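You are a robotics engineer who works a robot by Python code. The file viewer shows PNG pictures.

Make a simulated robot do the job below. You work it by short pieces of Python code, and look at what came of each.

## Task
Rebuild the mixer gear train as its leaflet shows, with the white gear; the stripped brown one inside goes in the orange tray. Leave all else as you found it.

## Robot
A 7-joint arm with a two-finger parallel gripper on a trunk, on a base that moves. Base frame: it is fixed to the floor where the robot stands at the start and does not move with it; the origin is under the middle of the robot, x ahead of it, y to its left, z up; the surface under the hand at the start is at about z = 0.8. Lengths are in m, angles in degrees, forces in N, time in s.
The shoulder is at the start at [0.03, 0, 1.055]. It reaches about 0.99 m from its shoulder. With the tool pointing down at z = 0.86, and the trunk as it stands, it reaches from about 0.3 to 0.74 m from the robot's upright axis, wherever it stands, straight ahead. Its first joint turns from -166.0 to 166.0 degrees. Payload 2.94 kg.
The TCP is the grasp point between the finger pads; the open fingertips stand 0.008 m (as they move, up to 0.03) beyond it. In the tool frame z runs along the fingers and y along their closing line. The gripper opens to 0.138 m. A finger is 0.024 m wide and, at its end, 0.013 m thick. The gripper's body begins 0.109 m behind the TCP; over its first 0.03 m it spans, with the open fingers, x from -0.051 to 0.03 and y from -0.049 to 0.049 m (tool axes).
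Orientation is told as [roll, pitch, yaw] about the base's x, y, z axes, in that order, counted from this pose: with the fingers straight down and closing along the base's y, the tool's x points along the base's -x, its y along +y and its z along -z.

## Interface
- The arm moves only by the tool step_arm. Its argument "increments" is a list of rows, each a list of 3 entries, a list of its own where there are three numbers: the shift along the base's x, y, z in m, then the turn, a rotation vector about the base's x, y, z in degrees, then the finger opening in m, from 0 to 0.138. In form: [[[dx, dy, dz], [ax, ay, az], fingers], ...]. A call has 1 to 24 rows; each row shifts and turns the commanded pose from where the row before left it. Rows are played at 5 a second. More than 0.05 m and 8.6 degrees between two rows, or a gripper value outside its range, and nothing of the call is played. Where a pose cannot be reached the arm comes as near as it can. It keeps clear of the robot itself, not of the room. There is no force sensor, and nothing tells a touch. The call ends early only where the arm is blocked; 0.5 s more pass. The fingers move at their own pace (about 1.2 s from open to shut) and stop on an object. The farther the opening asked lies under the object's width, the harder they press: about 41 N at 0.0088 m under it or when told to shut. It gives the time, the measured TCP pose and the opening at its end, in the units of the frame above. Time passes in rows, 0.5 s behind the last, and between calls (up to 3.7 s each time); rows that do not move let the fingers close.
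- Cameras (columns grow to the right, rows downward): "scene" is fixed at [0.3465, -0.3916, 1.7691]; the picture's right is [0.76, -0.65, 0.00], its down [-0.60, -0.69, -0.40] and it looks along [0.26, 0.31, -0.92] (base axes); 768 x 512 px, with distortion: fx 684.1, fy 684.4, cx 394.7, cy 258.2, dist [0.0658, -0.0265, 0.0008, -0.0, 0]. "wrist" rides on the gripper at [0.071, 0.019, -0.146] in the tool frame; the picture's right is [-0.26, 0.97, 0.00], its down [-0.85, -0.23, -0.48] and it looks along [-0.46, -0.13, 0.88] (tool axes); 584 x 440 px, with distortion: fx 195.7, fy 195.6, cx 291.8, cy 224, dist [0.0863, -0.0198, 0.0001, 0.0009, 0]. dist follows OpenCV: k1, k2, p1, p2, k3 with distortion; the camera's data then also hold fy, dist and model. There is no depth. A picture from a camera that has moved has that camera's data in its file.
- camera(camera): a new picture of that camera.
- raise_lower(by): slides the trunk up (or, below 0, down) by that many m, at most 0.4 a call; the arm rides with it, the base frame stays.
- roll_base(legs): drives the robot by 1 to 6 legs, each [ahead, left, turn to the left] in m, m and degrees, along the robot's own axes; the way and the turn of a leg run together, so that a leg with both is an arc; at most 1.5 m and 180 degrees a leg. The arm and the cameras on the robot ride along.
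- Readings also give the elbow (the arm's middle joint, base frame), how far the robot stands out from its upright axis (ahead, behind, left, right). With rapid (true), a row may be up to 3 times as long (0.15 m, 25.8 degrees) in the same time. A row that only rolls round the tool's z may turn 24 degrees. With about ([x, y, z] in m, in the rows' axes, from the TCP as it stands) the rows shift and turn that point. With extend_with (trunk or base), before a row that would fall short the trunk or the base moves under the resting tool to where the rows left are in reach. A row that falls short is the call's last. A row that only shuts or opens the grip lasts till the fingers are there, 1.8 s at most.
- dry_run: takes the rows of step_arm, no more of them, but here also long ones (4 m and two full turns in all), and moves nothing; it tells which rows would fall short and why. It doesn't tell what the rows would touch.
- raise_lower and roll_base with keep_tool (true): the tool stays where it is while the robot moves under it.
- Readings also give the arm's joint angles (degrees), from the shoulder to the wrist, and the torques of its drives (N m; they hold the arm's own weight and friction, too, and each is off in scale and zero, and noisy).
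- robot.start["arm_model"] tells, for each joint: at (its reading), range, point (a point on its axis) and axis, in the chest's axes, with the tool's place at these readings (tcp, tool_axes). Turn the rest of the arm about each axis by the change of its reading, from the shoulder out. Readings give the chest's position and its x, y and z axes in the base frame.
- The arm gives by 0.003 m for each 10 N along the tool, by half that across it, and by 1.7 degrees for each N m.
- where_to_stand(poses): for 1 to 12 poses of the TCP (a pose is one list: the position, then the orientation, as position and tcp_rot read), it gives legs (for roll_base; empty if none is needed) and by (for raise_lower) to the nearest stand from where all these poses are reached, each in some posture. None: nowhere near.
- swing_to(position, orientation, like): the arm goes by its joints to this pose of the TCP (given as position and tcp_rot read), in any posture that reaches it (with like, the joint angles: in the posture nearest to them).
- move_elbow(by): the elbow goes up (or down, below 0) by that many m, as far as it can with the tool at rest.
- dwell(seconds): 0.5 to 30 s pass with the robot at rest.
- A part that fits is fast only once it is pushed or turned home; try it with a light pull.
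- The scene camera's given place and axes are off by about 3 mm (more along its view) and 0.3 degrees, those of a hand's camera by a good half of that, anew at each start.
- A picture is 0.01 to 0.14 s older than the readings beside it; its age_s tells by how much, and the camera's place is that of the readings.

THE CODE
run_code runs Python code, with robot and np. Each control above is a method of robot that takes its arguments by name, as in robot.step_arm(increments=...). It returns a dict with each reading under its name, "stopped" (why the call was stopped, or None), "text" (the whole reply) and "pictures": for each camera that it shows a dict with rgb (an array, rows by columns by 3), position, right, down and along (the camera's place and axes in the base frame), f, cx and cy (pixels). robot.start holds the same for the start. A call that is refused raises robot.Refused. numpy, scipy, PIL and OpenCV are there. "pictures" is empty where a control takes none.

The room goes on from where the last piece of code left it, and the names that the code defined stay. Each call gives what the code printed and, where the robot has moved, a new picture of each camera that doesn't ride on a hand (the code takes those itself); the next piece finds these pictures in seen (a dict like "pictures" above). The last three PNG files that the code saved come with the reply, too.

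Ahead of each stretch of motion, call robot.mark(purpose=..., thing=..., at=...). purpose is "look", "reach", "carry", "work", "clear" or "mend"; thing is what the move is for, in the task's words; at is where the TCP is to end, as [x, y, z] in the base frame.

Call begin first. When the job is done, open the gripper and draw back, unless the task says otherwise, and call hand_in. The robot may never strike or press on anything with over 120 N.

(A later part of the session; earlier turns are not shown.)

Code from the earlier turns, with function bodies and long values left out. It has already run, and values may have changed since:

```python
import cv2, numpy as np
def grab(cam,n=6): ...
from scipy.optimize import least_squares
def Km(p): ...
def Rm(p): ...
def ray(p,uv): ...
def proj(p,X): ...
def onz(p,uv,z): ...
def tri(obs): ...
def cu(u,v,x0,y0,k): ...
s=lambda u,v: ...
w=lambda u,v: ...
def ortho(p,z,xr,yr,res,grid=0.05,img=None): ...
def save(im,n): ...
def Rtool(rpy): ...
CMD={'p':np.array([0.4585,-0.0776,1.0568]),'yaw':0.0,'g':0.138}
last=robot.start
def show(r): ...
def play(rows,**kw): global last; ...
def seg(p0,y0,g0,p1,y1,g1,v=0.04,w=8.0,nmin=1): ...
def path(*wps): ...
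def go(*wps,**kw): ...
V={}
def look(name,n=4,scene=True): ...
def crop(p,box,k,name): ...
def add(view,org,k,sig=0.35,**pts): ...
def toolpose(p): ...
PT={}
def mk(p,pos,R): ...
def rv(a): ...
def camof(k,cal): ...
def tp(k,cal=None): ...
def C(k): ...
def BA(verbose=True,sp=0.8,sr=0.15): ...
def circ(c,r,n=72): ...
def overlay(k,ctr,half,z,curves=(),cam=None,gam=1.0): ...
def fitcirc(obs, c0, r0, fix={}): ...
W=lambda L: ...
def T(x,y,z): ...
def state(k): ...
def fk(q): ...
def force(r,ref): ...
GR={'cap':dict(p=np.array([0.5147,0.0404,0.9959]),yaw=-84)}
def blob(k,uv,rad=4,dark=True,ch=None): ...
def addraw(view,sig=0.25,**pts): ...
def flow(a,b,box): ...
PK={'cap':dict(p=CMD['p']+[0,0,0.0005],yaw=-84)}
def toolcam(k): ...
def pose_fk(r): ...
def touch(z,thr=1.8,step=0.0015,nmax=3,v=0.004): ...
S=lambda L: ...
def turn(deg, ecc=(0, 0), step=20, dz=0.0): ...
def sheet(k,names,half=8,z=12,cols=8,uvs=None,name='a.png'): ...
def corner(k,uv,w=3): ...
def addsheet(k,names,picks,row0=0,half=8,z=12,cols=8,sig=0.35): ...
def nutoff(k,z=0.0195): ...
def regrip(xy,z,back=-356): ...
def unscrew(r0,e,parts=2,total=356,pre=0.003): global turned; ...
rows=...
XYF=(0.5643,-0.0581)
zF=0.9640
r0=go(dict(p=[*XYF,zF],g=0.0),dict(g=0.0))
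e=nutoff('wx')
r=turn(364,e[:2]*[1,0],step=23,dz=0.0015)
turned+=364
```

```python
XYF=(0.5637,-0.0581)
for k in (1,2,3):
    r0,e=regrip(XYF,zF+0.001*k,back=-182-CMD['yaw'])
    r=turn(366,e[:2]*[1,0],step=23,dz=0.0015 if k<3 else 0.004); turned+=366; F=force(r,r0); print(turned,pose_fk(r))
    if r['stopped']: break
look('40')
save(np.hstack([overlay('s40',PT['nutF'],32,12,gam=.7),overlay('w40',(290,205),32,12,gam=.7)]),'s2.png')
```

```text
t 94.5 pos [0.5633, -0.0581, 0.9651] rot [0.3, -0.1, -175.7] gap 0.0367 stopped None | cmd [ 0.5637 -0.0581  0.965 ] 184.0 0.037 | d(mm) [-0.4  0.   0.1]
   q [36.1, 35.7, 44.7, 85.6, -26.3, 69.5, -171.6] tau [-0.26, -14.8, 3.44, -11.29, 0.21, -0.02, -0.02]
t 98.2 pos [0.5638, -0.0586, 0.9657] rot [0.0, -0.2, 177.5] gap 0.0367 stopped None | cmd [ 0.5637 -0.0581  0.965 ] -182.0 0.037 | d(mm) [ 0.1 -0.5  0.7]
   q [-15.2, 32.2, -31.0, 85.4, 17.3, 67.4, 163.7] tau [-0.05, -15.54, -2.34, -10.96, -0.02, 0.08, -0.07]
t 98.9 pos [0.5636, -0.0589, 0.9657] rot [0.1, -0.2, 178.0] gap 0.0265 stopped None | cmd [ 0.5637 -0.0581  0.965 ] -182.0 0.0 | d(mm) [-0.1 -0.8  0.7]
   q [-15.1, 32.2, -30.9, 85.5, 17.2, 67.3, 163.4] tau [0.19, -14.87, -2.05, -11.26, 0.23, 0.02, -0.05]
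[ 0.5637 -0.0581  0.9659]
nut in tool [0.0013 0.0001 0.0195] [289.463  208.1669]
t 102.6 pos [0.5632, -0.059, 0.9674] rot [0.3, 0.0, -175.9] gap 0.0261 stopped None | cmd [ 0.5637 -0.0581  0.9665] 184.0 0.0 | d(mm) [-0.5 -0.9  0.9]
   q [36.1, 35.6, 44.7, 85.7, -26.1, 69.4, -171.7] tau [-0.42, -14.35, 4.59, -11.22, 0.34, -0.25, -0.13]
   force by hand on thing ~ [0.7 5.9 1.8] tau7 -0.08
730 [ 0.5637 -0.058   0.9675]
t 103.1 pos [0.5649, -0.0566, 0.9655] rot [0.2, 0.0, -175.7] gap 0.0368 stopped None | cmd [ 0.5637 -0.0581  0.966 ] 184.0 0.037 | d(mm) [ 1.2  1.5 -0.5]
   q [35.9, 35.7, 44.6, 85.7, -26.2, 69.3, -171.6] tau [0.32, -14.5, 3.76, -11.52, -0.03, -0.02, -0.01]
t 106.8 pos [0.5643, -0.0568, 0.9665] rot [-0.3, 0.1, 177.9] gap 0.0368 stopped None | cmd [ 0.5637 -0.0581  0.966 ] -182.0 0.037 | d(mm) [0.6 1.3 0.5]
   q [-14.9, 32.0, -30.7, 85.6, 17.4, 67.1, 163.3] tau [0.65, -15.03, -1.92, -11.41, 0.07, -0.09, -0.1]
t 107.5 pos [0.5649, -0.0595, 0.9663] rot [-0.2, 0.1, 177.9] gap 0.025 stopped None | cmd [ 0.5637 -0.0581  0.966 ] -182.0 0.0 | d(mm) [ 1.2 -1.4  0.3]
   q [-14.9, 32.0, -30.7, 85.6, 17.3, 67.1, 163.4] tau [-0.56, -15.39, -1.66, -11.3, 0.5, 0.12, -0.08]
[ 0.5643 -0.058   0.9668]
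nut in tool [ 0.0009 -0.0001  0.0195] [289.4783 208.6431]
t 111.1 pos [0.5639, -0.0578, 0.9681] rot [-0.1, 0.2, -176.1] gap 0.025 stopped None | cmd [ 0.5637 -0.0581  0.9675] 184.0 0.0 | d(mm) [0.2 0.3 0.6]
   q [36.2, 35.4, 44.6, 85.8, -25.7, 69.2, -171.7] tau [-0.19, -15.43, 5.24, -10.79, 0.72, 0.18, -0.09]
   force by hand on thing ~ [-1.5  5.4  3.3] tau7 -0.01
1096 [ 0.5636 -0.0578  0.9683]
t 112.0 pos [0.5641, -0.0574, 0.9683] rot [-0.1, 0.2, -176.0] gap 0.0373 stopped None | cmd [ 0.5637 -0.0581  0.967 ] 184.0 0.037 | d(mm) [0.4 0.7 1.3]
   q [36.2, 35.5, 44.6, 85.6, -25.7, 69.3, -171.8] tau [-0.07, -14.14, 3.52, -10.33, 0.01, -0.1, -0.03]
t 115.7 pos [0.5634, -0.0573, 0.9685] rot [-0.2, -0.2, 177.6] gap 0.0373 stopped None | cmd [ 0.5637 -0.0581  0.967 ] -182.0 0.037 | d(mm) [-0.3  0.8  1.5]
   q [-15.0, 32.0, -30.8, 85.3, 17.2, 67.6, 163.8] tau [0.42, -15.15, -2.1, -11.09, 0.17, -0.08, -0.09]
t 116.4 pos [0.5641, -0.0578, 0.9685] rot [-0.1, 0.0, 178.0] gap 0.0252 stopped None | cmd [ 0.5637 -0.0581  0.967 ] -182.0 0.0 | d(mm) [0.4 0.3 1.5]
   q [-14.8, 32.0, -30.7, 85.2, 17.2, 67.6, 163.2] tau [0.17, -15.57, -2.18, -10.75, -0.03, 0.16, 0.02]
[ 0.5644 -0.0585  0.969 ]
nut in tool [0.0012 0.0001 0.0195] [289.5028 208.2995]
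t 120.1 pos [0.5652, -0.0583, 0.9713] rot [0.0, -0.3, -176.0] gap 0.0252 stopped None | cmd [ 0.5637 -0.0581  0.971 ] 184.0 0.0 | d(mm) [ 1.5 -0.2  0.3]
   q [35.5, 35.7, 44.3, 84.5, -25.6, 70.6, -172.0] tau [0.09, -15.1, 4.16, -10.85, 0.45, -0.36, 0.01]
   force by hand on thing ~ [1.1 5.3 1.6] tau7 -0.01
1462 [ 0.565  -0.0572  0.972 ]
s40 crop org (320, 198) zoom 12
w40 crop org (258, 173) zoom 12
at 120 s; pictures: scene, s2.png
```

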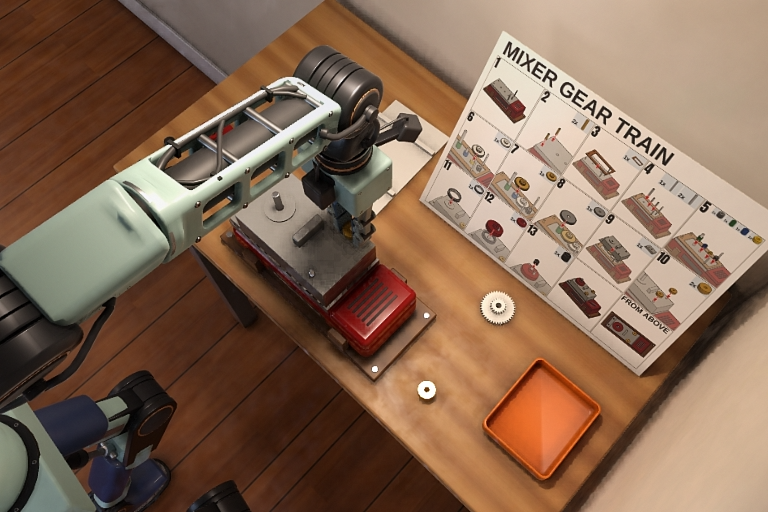

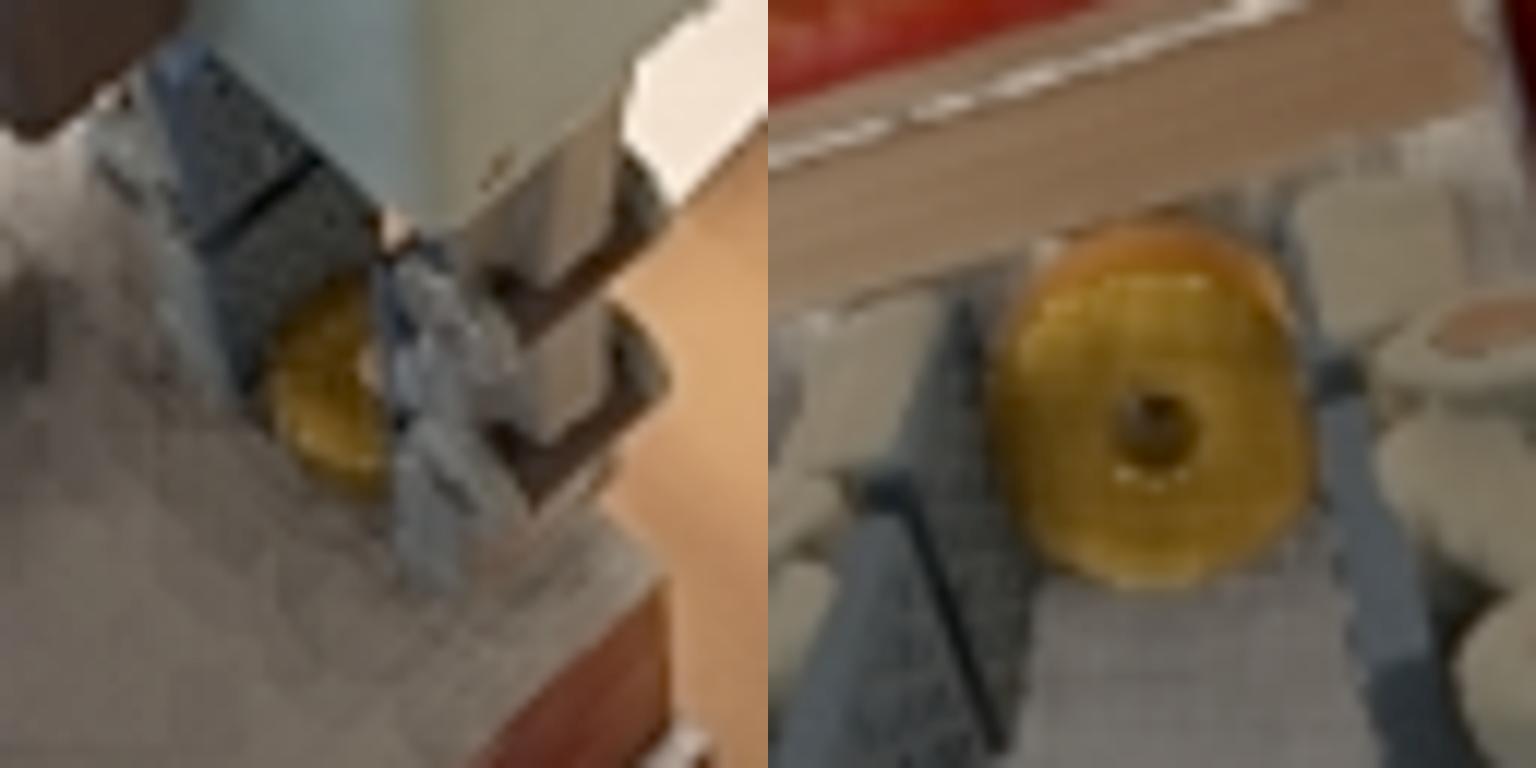

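```python
GR['nutF_free']=dict(p=CMD['p'].copy(),yaw=CMD['yaw'])
robot.mark(purpose='carry',thing='far thumb nut',at=[0.585,-0.26,0.833])
ra=last; r=go(dict(d=[0,0,0.004])); F=force(r,ra); print(pose_fk(r))
assert F[2]<4
go(dict(d=[0,0,0.02],v=0.012),dict(p=[0.57,-0.115,1.005],yaw=168),dict(p=[0.58,-0.205,0.975],yaw=140),dict(p=[0.585,-0.255,0.90],yaw=112),dict(p=[0.585,-0.26,0.865],yaw=96),dict(p=[0.585,-0.26,0.841],v=0.012))
touch(0.8315,nmax=3); look('41')
crop(V['w41'],(0,0,584,440),2,'b.png')
```

```text
t 120.7 pos [0.5638, -0.0581, 0.9753] rot [-0.2, -0.2, -176.2] gap 0.0252 stopped None | cmd [ 0.5637 -0.0582  0.975 ] 184.0 0.0 | d(mm) [0.1 0.1 0.3]
   q [35.7, 35.3, 44.4, 84.2, -25.2, 71.0, -172.1] tau [-0.33, -14.24, 3.7, -11.8, 0.13, 0.01, -0.04]
   force by hand on thing ~ [ 1.9 -0.3 -1.3] tau7 -0.05
[ 0.565  -0.0578  0.9772]
t 124.4 pos [0.5841, -0.2591, 0.8399] rot [0.1, 0.1, 95.9] gap 0.0252 stopped None | cmd [ 0.585 -0.26   0.841] 96.0 0.0 | d(mm) [-0.9  0.9 -1.1]
   q [36.2, 50.8, 19.6, 71.8, -17.7, 60.3, -110.5] tau [0.23, -19.91, 2.65, -10.8, 0.11, -0.06, -0.12]
t 125.1 pos [0.5855, -0.2598, 0.8335] rot [0.1, 0.1, 95.9] gap 0.0252 stopped None | cmd [ 0.585  -0.26    0.8315] 96.0 0.0 | d(mm) [0.5 0.2 2. ]
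   q [36.1, 51.4, 19.5, 71.9, -17.8, 59.6, -110.4] tau [0.28, -16.83, 1.96, -10.03, -0.04, -0.22, 0.0]
   force by hand on thing ~ [ 1.4 -0.9 -5.6] tau7 0.12
at 125 s; pictures: scene, b.png
```

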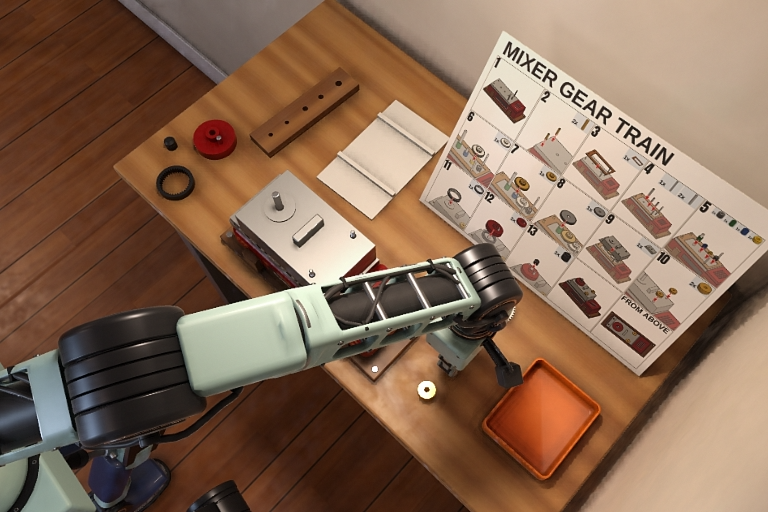

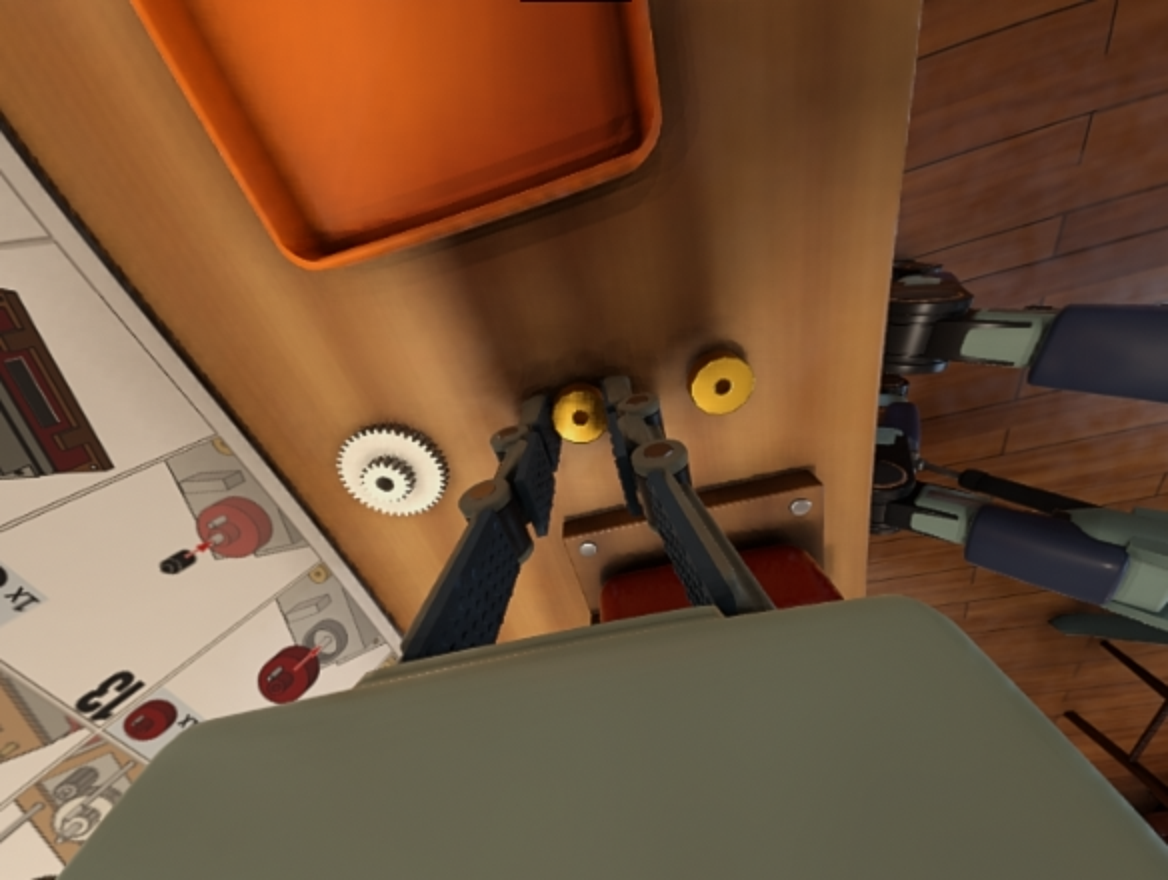

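```python
PK['nutF']=dict(p=CMD['p']+[0,0,0.0018],yaw=96)
robot.mark(purpose='clear',thing='far thumb nut',at=[0.585,-0.26,0.87])
go(dict(g=0.042)); look('42',scene=False)
robot.mark(purpose='reach',thing='cover',at=[0.521,-0.017,0.962])
go(dict(d=[0,0,0.035]),dict(p=[0.578,-0.235,0.95],yaw=73,g=0.03),dict(p=[0.555,-0.15,1.005],yaw=49),dict(p=[0.53,-0.05,1.012],yaw=20),dict(p=[0.5212,-0.0168,0.998],yaw=6.2),dict(p=[0.5212,-0.0168,0.9625],v=0.018))
look('43'); state('w43'); print(pose_fk(last))
hc=np.array([PT[n] for n in ['hNR','hFR','hFL','hNL']])
def poly(P,n=12): return np.vstack([np.linspace(P[i],P[(i+1)%len(P)],n) for i in range(len(P))])
save(np.hstack([overlay('s43',hc.mean(0),48,8,[poly(hc)],gam=.8),overlay('w43',(290,205),48,8,[poly(hc)],gam=.8)]),'s2.png')
crop(V['w43'],(0,0,584,440),2,'b.png')
```

```text
t 125.9 pos [0.5849, -0.2596, 0.8305] rot [0.1, 0.1, 95.9] gap 0.0421 stopped None | cmd [ 0.585  -0.26    0.8315] 96.0 0.042 | d(mm) [-0.1  0.4 -1. ]
   q [36.1, 51.5, 19.4, 72.1, -17.9, 59.3, -110.4] tau [0.06, -19.36, 2.03, -10.52, 0.1, -0.03, -0.03]
t 129.2 pos [0.5206, -0.0147, 0.9608] rot [-0.1, 0.2, 6.2] gap 0.0297 stopped None | cmd [ 0.5212 -0.0168  0.9625] 6.2 0.03 | d(mm) [-0.6  2.1 -1.7]
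   q [8.4, 22.8, 8.6, 96.5, -3.9, 61.2, -4.8] tau [0.48, -12.46, 0.88, -10.09, 0.04, -0.31, -0.08]
w43 tcp [ 0.5211 -0.0146  0.9624] rot [-0.24  0.14  6.23] -cmd [-0.1  2.2 -0.1] gap 0.0297
[ 0.5216 -0.0147  0.962 ]
s43 crop org (259, 179) zoom 8
w43 crop org (242, 157) zoom 8
at 129 s; pictures: scene, s2.png, b.png
```

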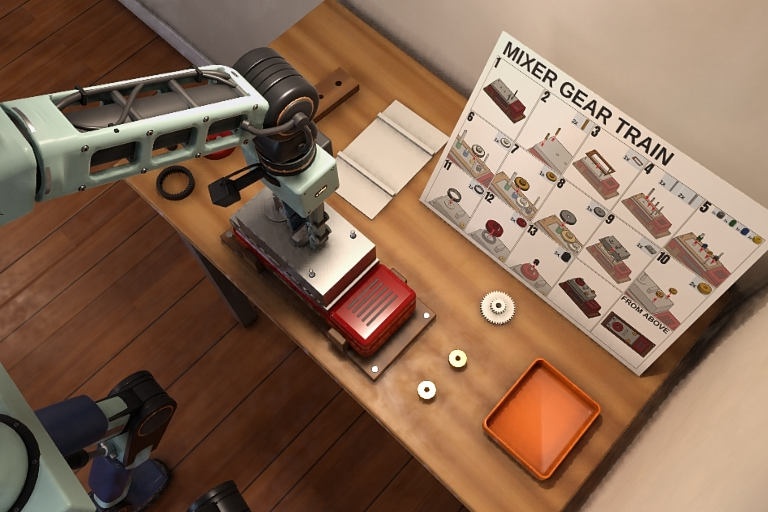

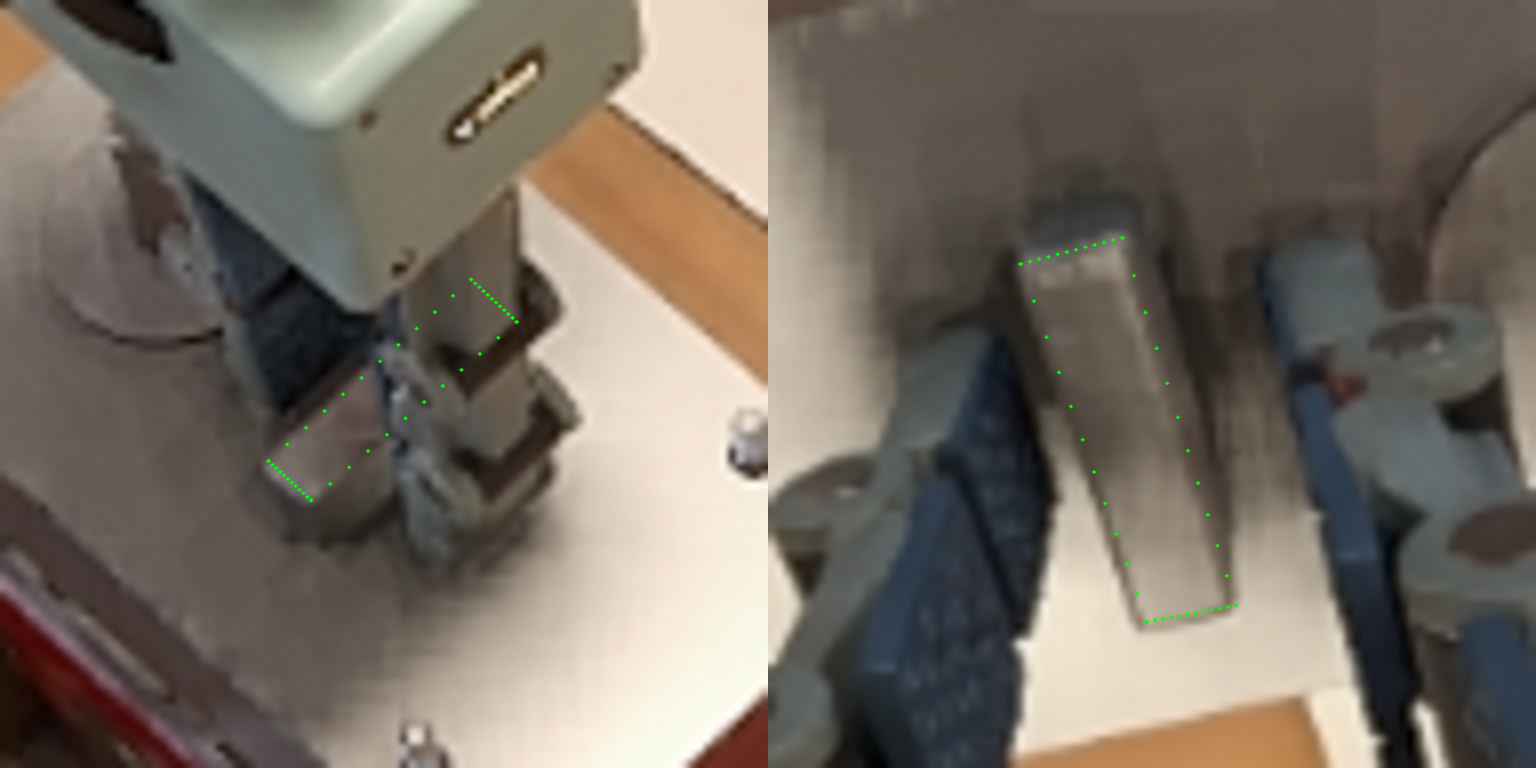

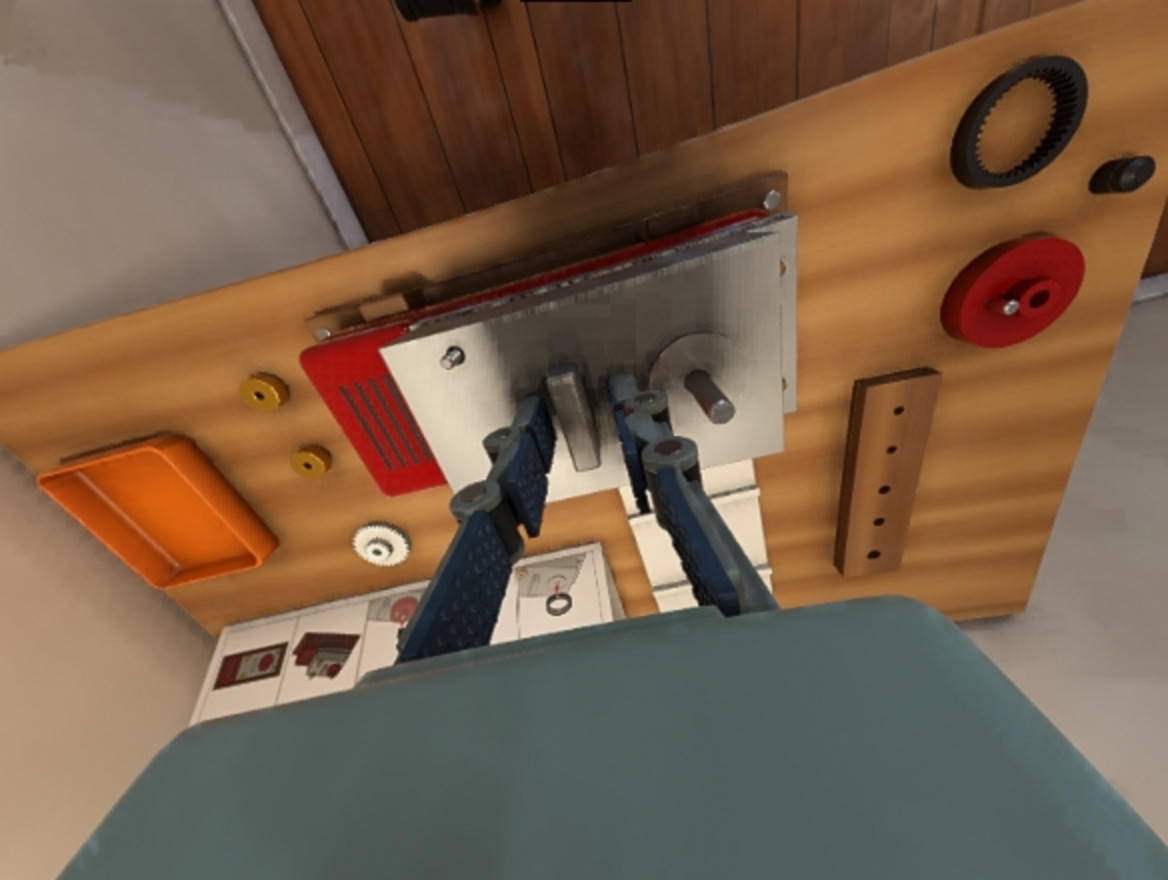

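```python
r0=go(dict(d=[0.0002,-0.002,0],g=0.022),dict(g=0.0)); look('44'); state('w44'); print(pose_fk(r0))
GR['cover']=dict(p=CMD['p'].copy(),yaw=6.2)
robot.mark(purpose='carry',thing='cover',at=[0.71,0.07,0.88])
r=go(dict(d=[0,0,0.005],v=0.0025)); force(r,r0); print(pose_fk(r)); look('45'); state('w45')
save(np.vstack([np.hstack([overlay('s'+k,(305,235),96,4),overlay('w'+k,(295,190),96,4)]) for k in ['44','45']]),'s2.png')
```

```text
t 130.1 pos [0.5208, -0.0179, 0.9606] rot [-0.1, 0.1, 6.2] gap 0.0134 stopped None | cmd [ 0.5214 -0.0188  0.9625] 6.2 0.0 | d(mm) [-0.6  0.9 -1.9]
   q [8.6, 22.8, 8.5, 96.7, -3.9, 60.9, -5.0] tau [0.07, -13.57, 1.14, -11.09, 0.31, 0.02, -0.04]
w44 tcp [ 0.5206 -0.0176  0.9616] rot [-0.23  0.02  6.19] -cmd [-0.8  1.2 -0.9] gap 0.0134
[ 0.5215 -0.0172  0.9609]
t 130.8 pos [0.5197, -0.0176, 0.9655] rot [-0.2, 0.1, 6.3] gap 0.0134 stopped None | cmd [ 0.5214 -0.0188  0.9675] 6.2 0.0 | d(mm) [-1.7  1.2 -2. ]
   q [8.7, 22.5, 8.5, 96.4, -3.9, 61.5, -5.2] tau [-0.03, -15.7, 0.59, -13.62, 0.03, 0.12, 0.02]
   force by hand on thing ~ [ 1.6 -0.7  4.6] tau7 0.06
[ 0.5212 -0.0183  0.9651]
w45 tcp [ 0.5202 -0.0182  0.965 ] rot [-0.39  0.07  6.27] -cmd [-1.2  0.6 -2.5] gap 0.0134
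s44 crop org (209, 139) zoom 4
w44 crop org (199, 94) zoom 4
s45 crop org (209, 139) zoom 4
w45 crop org (199, 94) zoom 4
at 131 s; pictures: scene, s2.png
```

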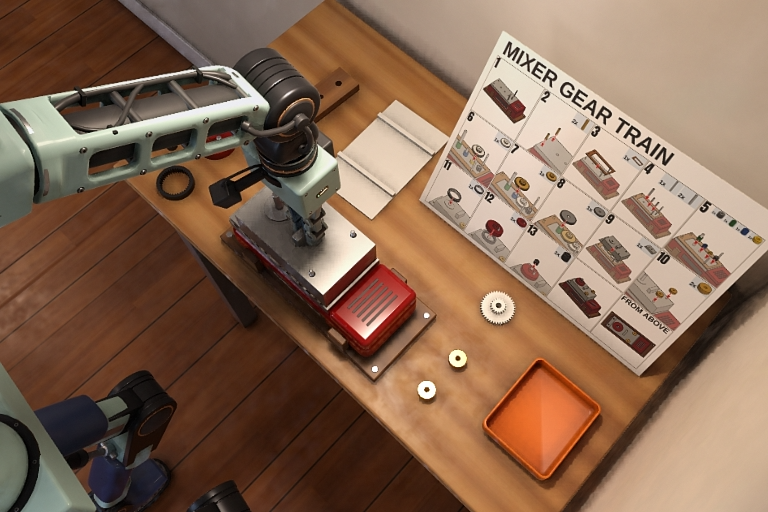

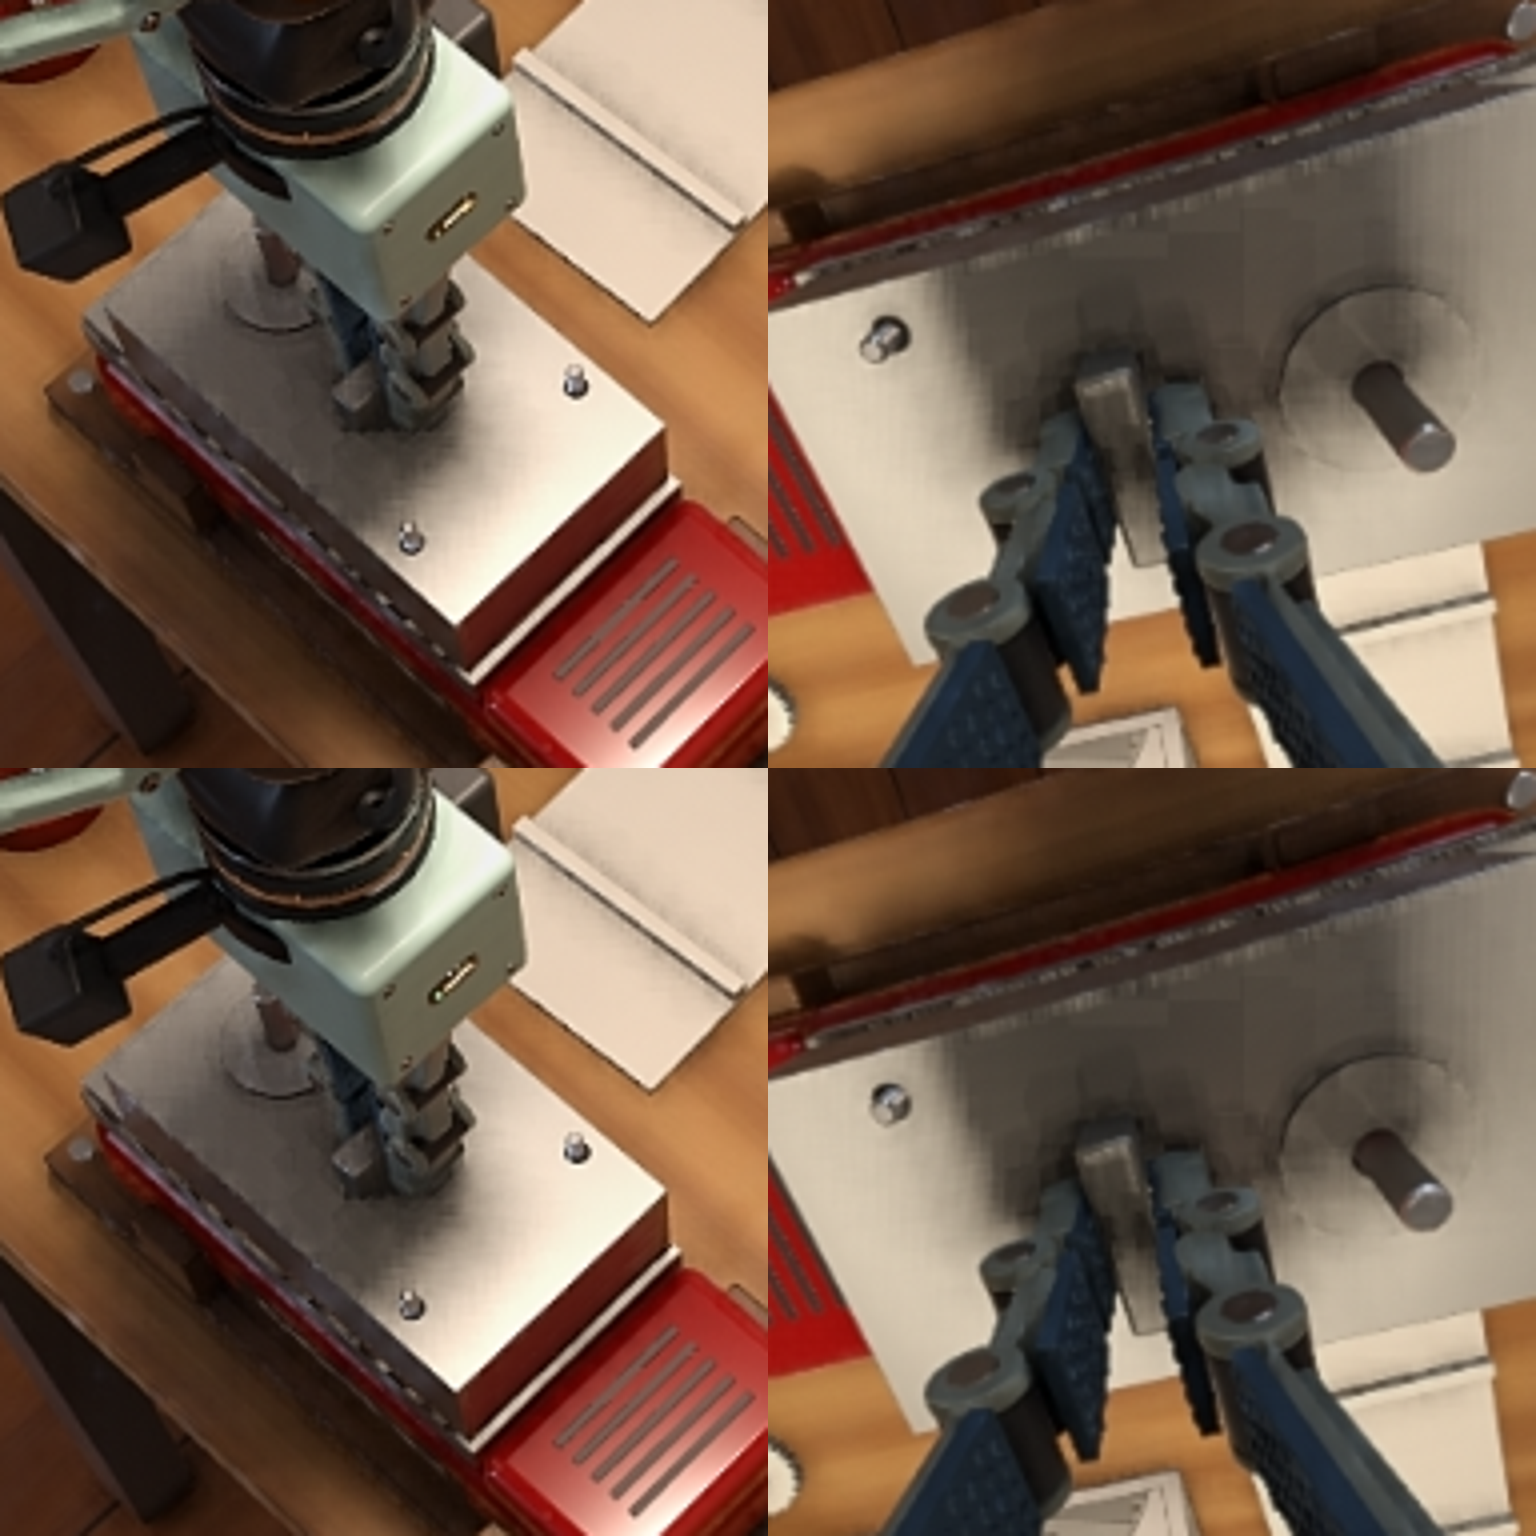

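```python
r=go(dict(d=[0.0004,0.001,0.013],v=0.005)); force(r,r0); print(pose_fk(r)); look('46'); state('w46')
r=go(dict(d=[0,0,0.018],v=0.006)); force(r,r0); print(pose_fk(r)); look('47'); state('w47')
save(np.vstack([np.hstack([overlay('s'+k,(305,235),96,4),overlay('w'+k,(295,190),96,4)]) for k in ['46','47']]),'s2.png')
```

```text
t 131.7 pos [0.5215, -0.0167, 0.9794] rot [-0.2, 0.2, 6.3] gap 0.0134 stopped None | cmd [ 0.5218 -0.0178  0.9805] 6.2 0.0 | d(mm) [-0.3  1.1 -1.1]
   q [8.7, 21.7, 8.5, 95.0, -3.7, 63.7, -5.4] tau [0.09, -15.86, 0.7, -13.65, 0.02, -0.01, -0.01]
   force by hand on thing ~ [ 1.6 -0.7  4.8] tau7 0.03
[ 0.5217 -0.0184  0.9799]
w46 tcp [ 0.5211 -0.0166  0.9792] rot [-0.36  0.11  6.25] -cmd [-0.7  1.2 -1.3] gap 0.0134
t 132.6 pos [0.5222, -0.0167, 0.9987] rot [-0.2, 0.1, 6.3] gap 0.0134 stopped None | cmd [ 0.5218 -0.0178  0.9985] 6.2 0.0 | d(mm) [0.4 1.1 0.2]
   q [8.6, 20.6, 8.6, 93.3, -3.5, 66.4, -5.5] tau [0.25, -14.94, 0.93, -13.27, 0.17, 0.02, -0.03]
   force by hand on thing ~ [ 1.9 -0.5  3.1] tau7 0.01
[ 0.5218 -0.0169  0.9991]
w47 tcp [ 0.5216 -0.0172  0.9982] rot [-0.44  0.04  6.27] -cmd [-0.2  0.6 -0.3] gap 0.0134
s46 crop org (209, 139) zoom 4
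w46 crop org (199, 94) zoom 4
s47 crop org (209, 139) zoom 4
w47 crop org (199, 94) zoom 4
at 133 s; pictures: scene, s2.png
```

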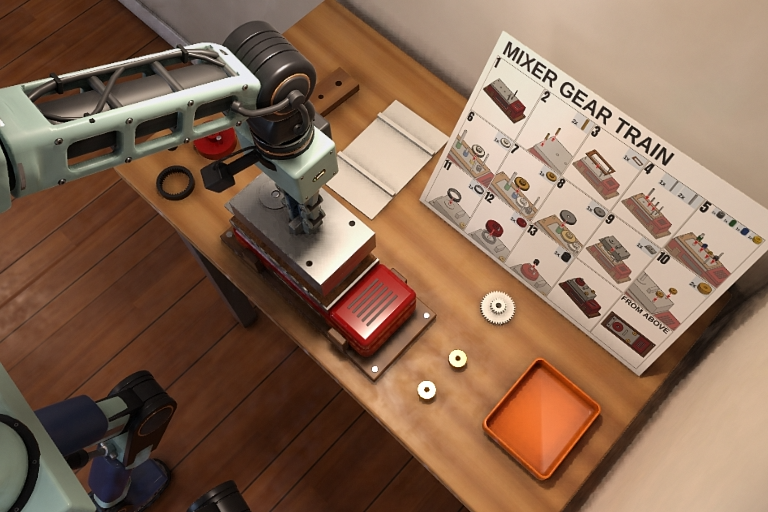

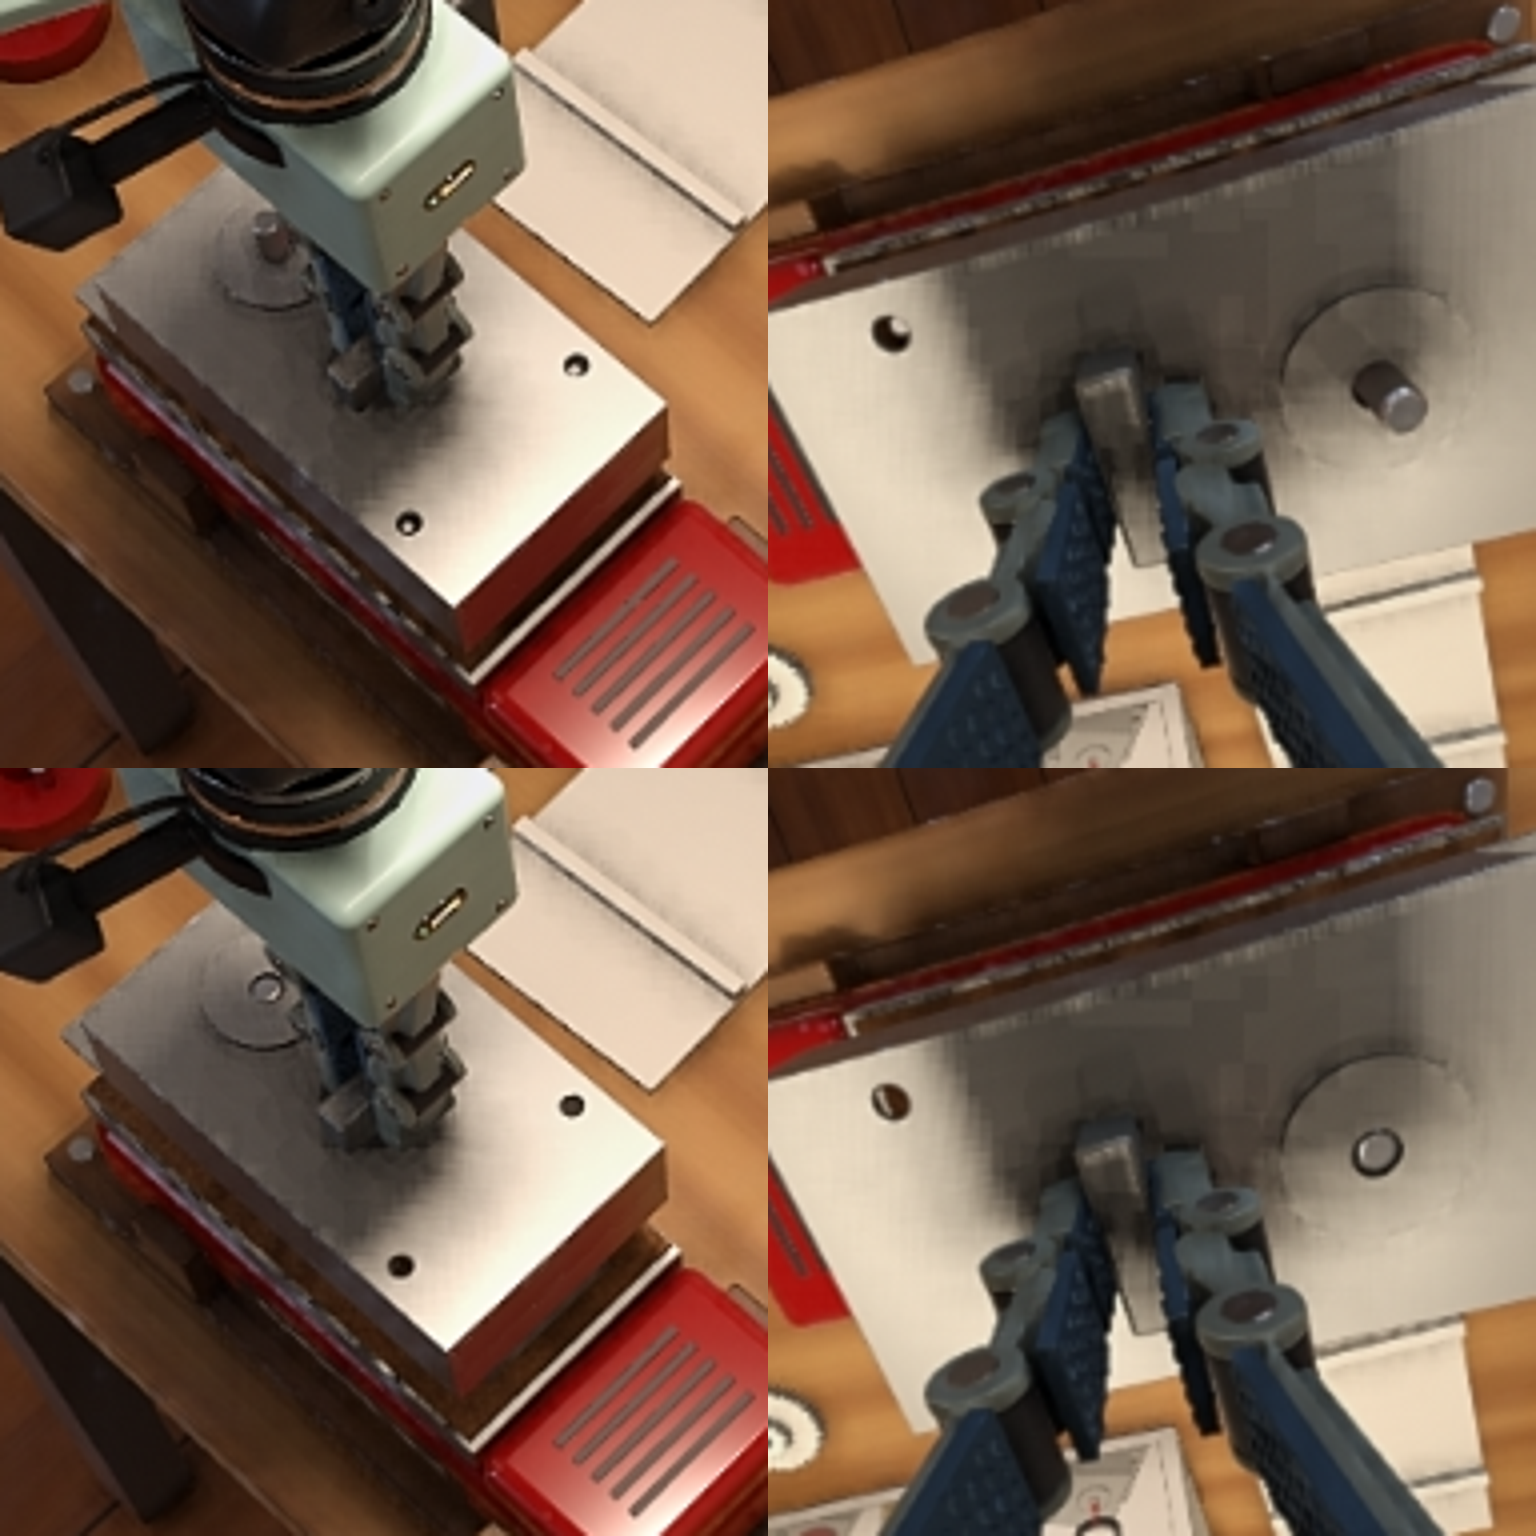

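```python
r=go(dict(d=[0,0,0.011],v=0.006)); look('48'); state('w48')
r=go(dict(d=[0,0,0.056],v=0.02)); force(r,r0); look('49'); state('w49')
def zon(p,uv,xy):
    s=least_squares(lambda z:proj(p,[xy[0],xy[1],z[0]])[0]-uv,[0.9]); return s.x[0],s.fun.round(2)
print('cover NR bottom',zon(C('s23'),cu(944,1412,220,150,9),PT['covNR'][:2]),'FR',zon(C('s23'),cu(1405,975,220,150,9),PT['covFR'][:2]))
for n,a,b in [('near rib R',(905,1155),(498,957)),('near rib L',(470,818),(472,497)),('far rib R',(1228,828),(872,835)),('far rib L',(790,507),(912,320))]:
    print(n,tri([(C('s1'),cu(*a,280,50,8)),(C('w1'),cu(*b,310,0,6))]))
crop(V['s49'],(200,130,420,350),6,'s2.png'); crop(V['w49'],(0,0,584,440),2,'b.png')
```

```text
t 133.3 pos [0.5221, -0.018, 1.0092] rot [-0.2, 0.1, 6.3] gap 0.0134 stopped None | cmd [ 0.5218 -0.0178  1.0095] 6.2 0.0 | d(mm) [ 0.3 -0.2 -0.3]
   q [8.6, 20.1, 8.6, 92.1, -3.4, 68.1, -5.6] tau [0.47, -15.02, 0.91, -13.56, 0.22, 0.0, -0.08]
w48 tcp [ 0.5218 -0.0167  1.0107] rot [-0.34  0.09  6.28] -cmd [-0.   1.1  1.2] gap 0.0134
t 134.4 pos [0.5214, -0.0178, 1.0633] rot [-0.2, 0.1, 6.3] gap 0.0134 stopped None | cmd [ 0.5218 -0.0178  1.0655] 6.2 0.0 | d(mm) [-0.4  0.  -2.2]
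   q [8.7, 18.3, 8.6, 85.6, -2.9, 76.4, -6.1] tau [0.37, -15.11, 0.62, -14.44, 0.07, 0.13, -0.03]
   force by hand on thing ~ [ 3.2 -1.1  4.4] tau7 0.01
w49 tcp [ 0.5214 -0.0192  1.0646] rot [-0.39  0.08  6.25] -cmd [-0.4 -1.4 -0.9] gap 0.0134
cover NR bottom (np.float64(0.8858400267354439), array([ 1.1 , -0.29])) FR (np.float64(0.8855640066493055), array([ 0.15, -0.01]))
near rib R (array([0.6898, 0.0044, 0.8116]), [array([ 0.22, -0.27]), array([-0.35,  0.01])])
near rib L (array([0.6728, 0.1223, 0.8101]), [array([-0.13,  0.15]), array([ 0.16, -0.  ])])
far rib R (array([0.7901, 0.0195, 0.8106]), [array([ 0.17, -0.36]), array([-0.3 ,  0.05])])
far rib L (array([0.7713, 0.1371, 0.8108]), [array([-0.13,  0.32]), array([ 0.2 , -0.04])])
at 134 s; pictures: scene, s2.png, b.png
```

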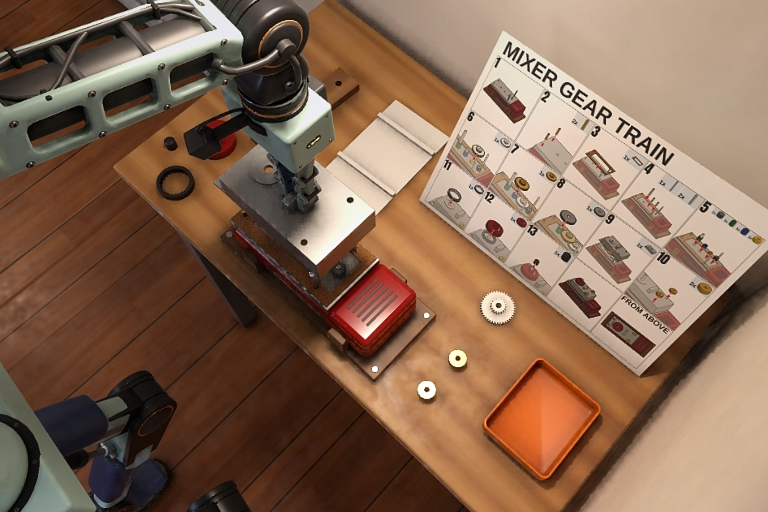

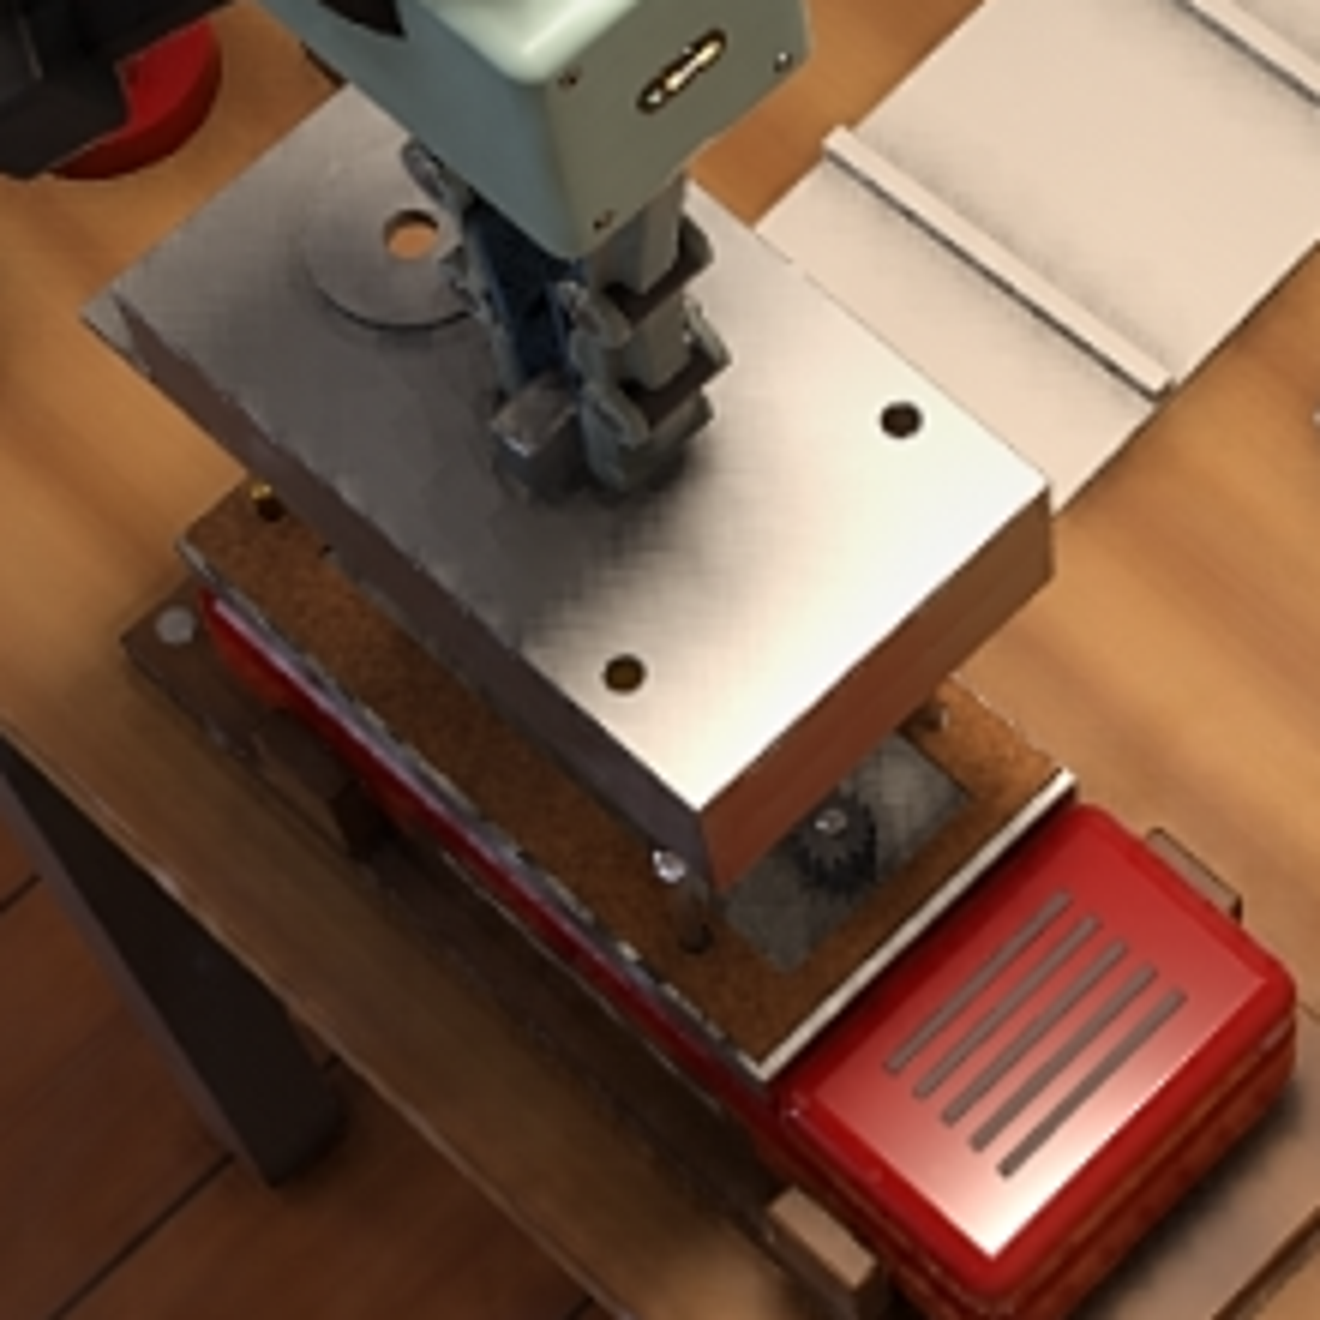

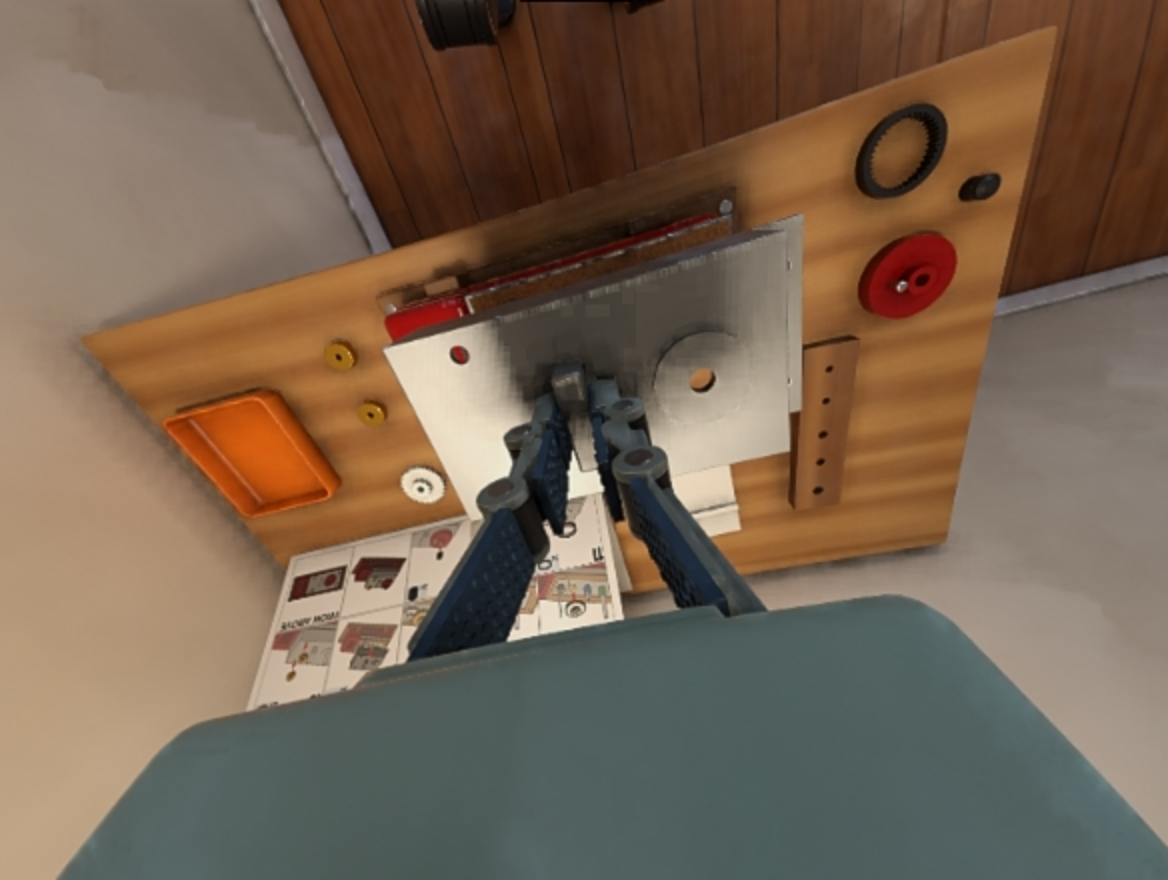

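```python
robot.mark(purpose='carry',thing='cover',at=[0.712,0.068,0.887])
rows=path(dict(p=[0.58,0.025,1.068],yaw=-25,v=0.025),dict(p=[0.66,0.06,1.06],yaw=-65,v=0.025),dict(p=[0.70,0.067,1.02],yaw=-81,v=0.025),dict(p=[0.712,0.068,0.97],v=0.03),dict(p=[0.712,0.068,0.898],v=0.02))
print(robot.dry_run(increments=[[list(map(float,a)),list(map(float,b)),c] for a,b,c in rows])['text'])
play(rows); look('50',n=8); state('w50')
crop(V['s50'],(200,60,480,350),5,'s2.png'); crop(V['w50'],(0,0,584,440),2,'b.png')
```

```text
every row is in reach
t 138.6 pos [0.7124, 0.0687, 0.8959] rot [0.0, 0.0, -81.2] gap 0.0134 stopped None | cmd [0.712 0.068 0.898] -81.0 0.0 | d(mm) [ 0.4  0.7 -2.1]
   q [-6.6, 62.5, -2.8, 36.7, 2.5, 80.8, 86.1] tau [0.14, -24.93, 0.05, -14.56, 0.04, -0.04, -0.03]
w50 tcp [0.7122 0.0682 0.8958] rot [ -0.23  -0.03 -81.12] -cmd [ 0.2  0.2 -2.2] gap 0.0134
at 139 s; pictures: scene, s2.png, b.png
```

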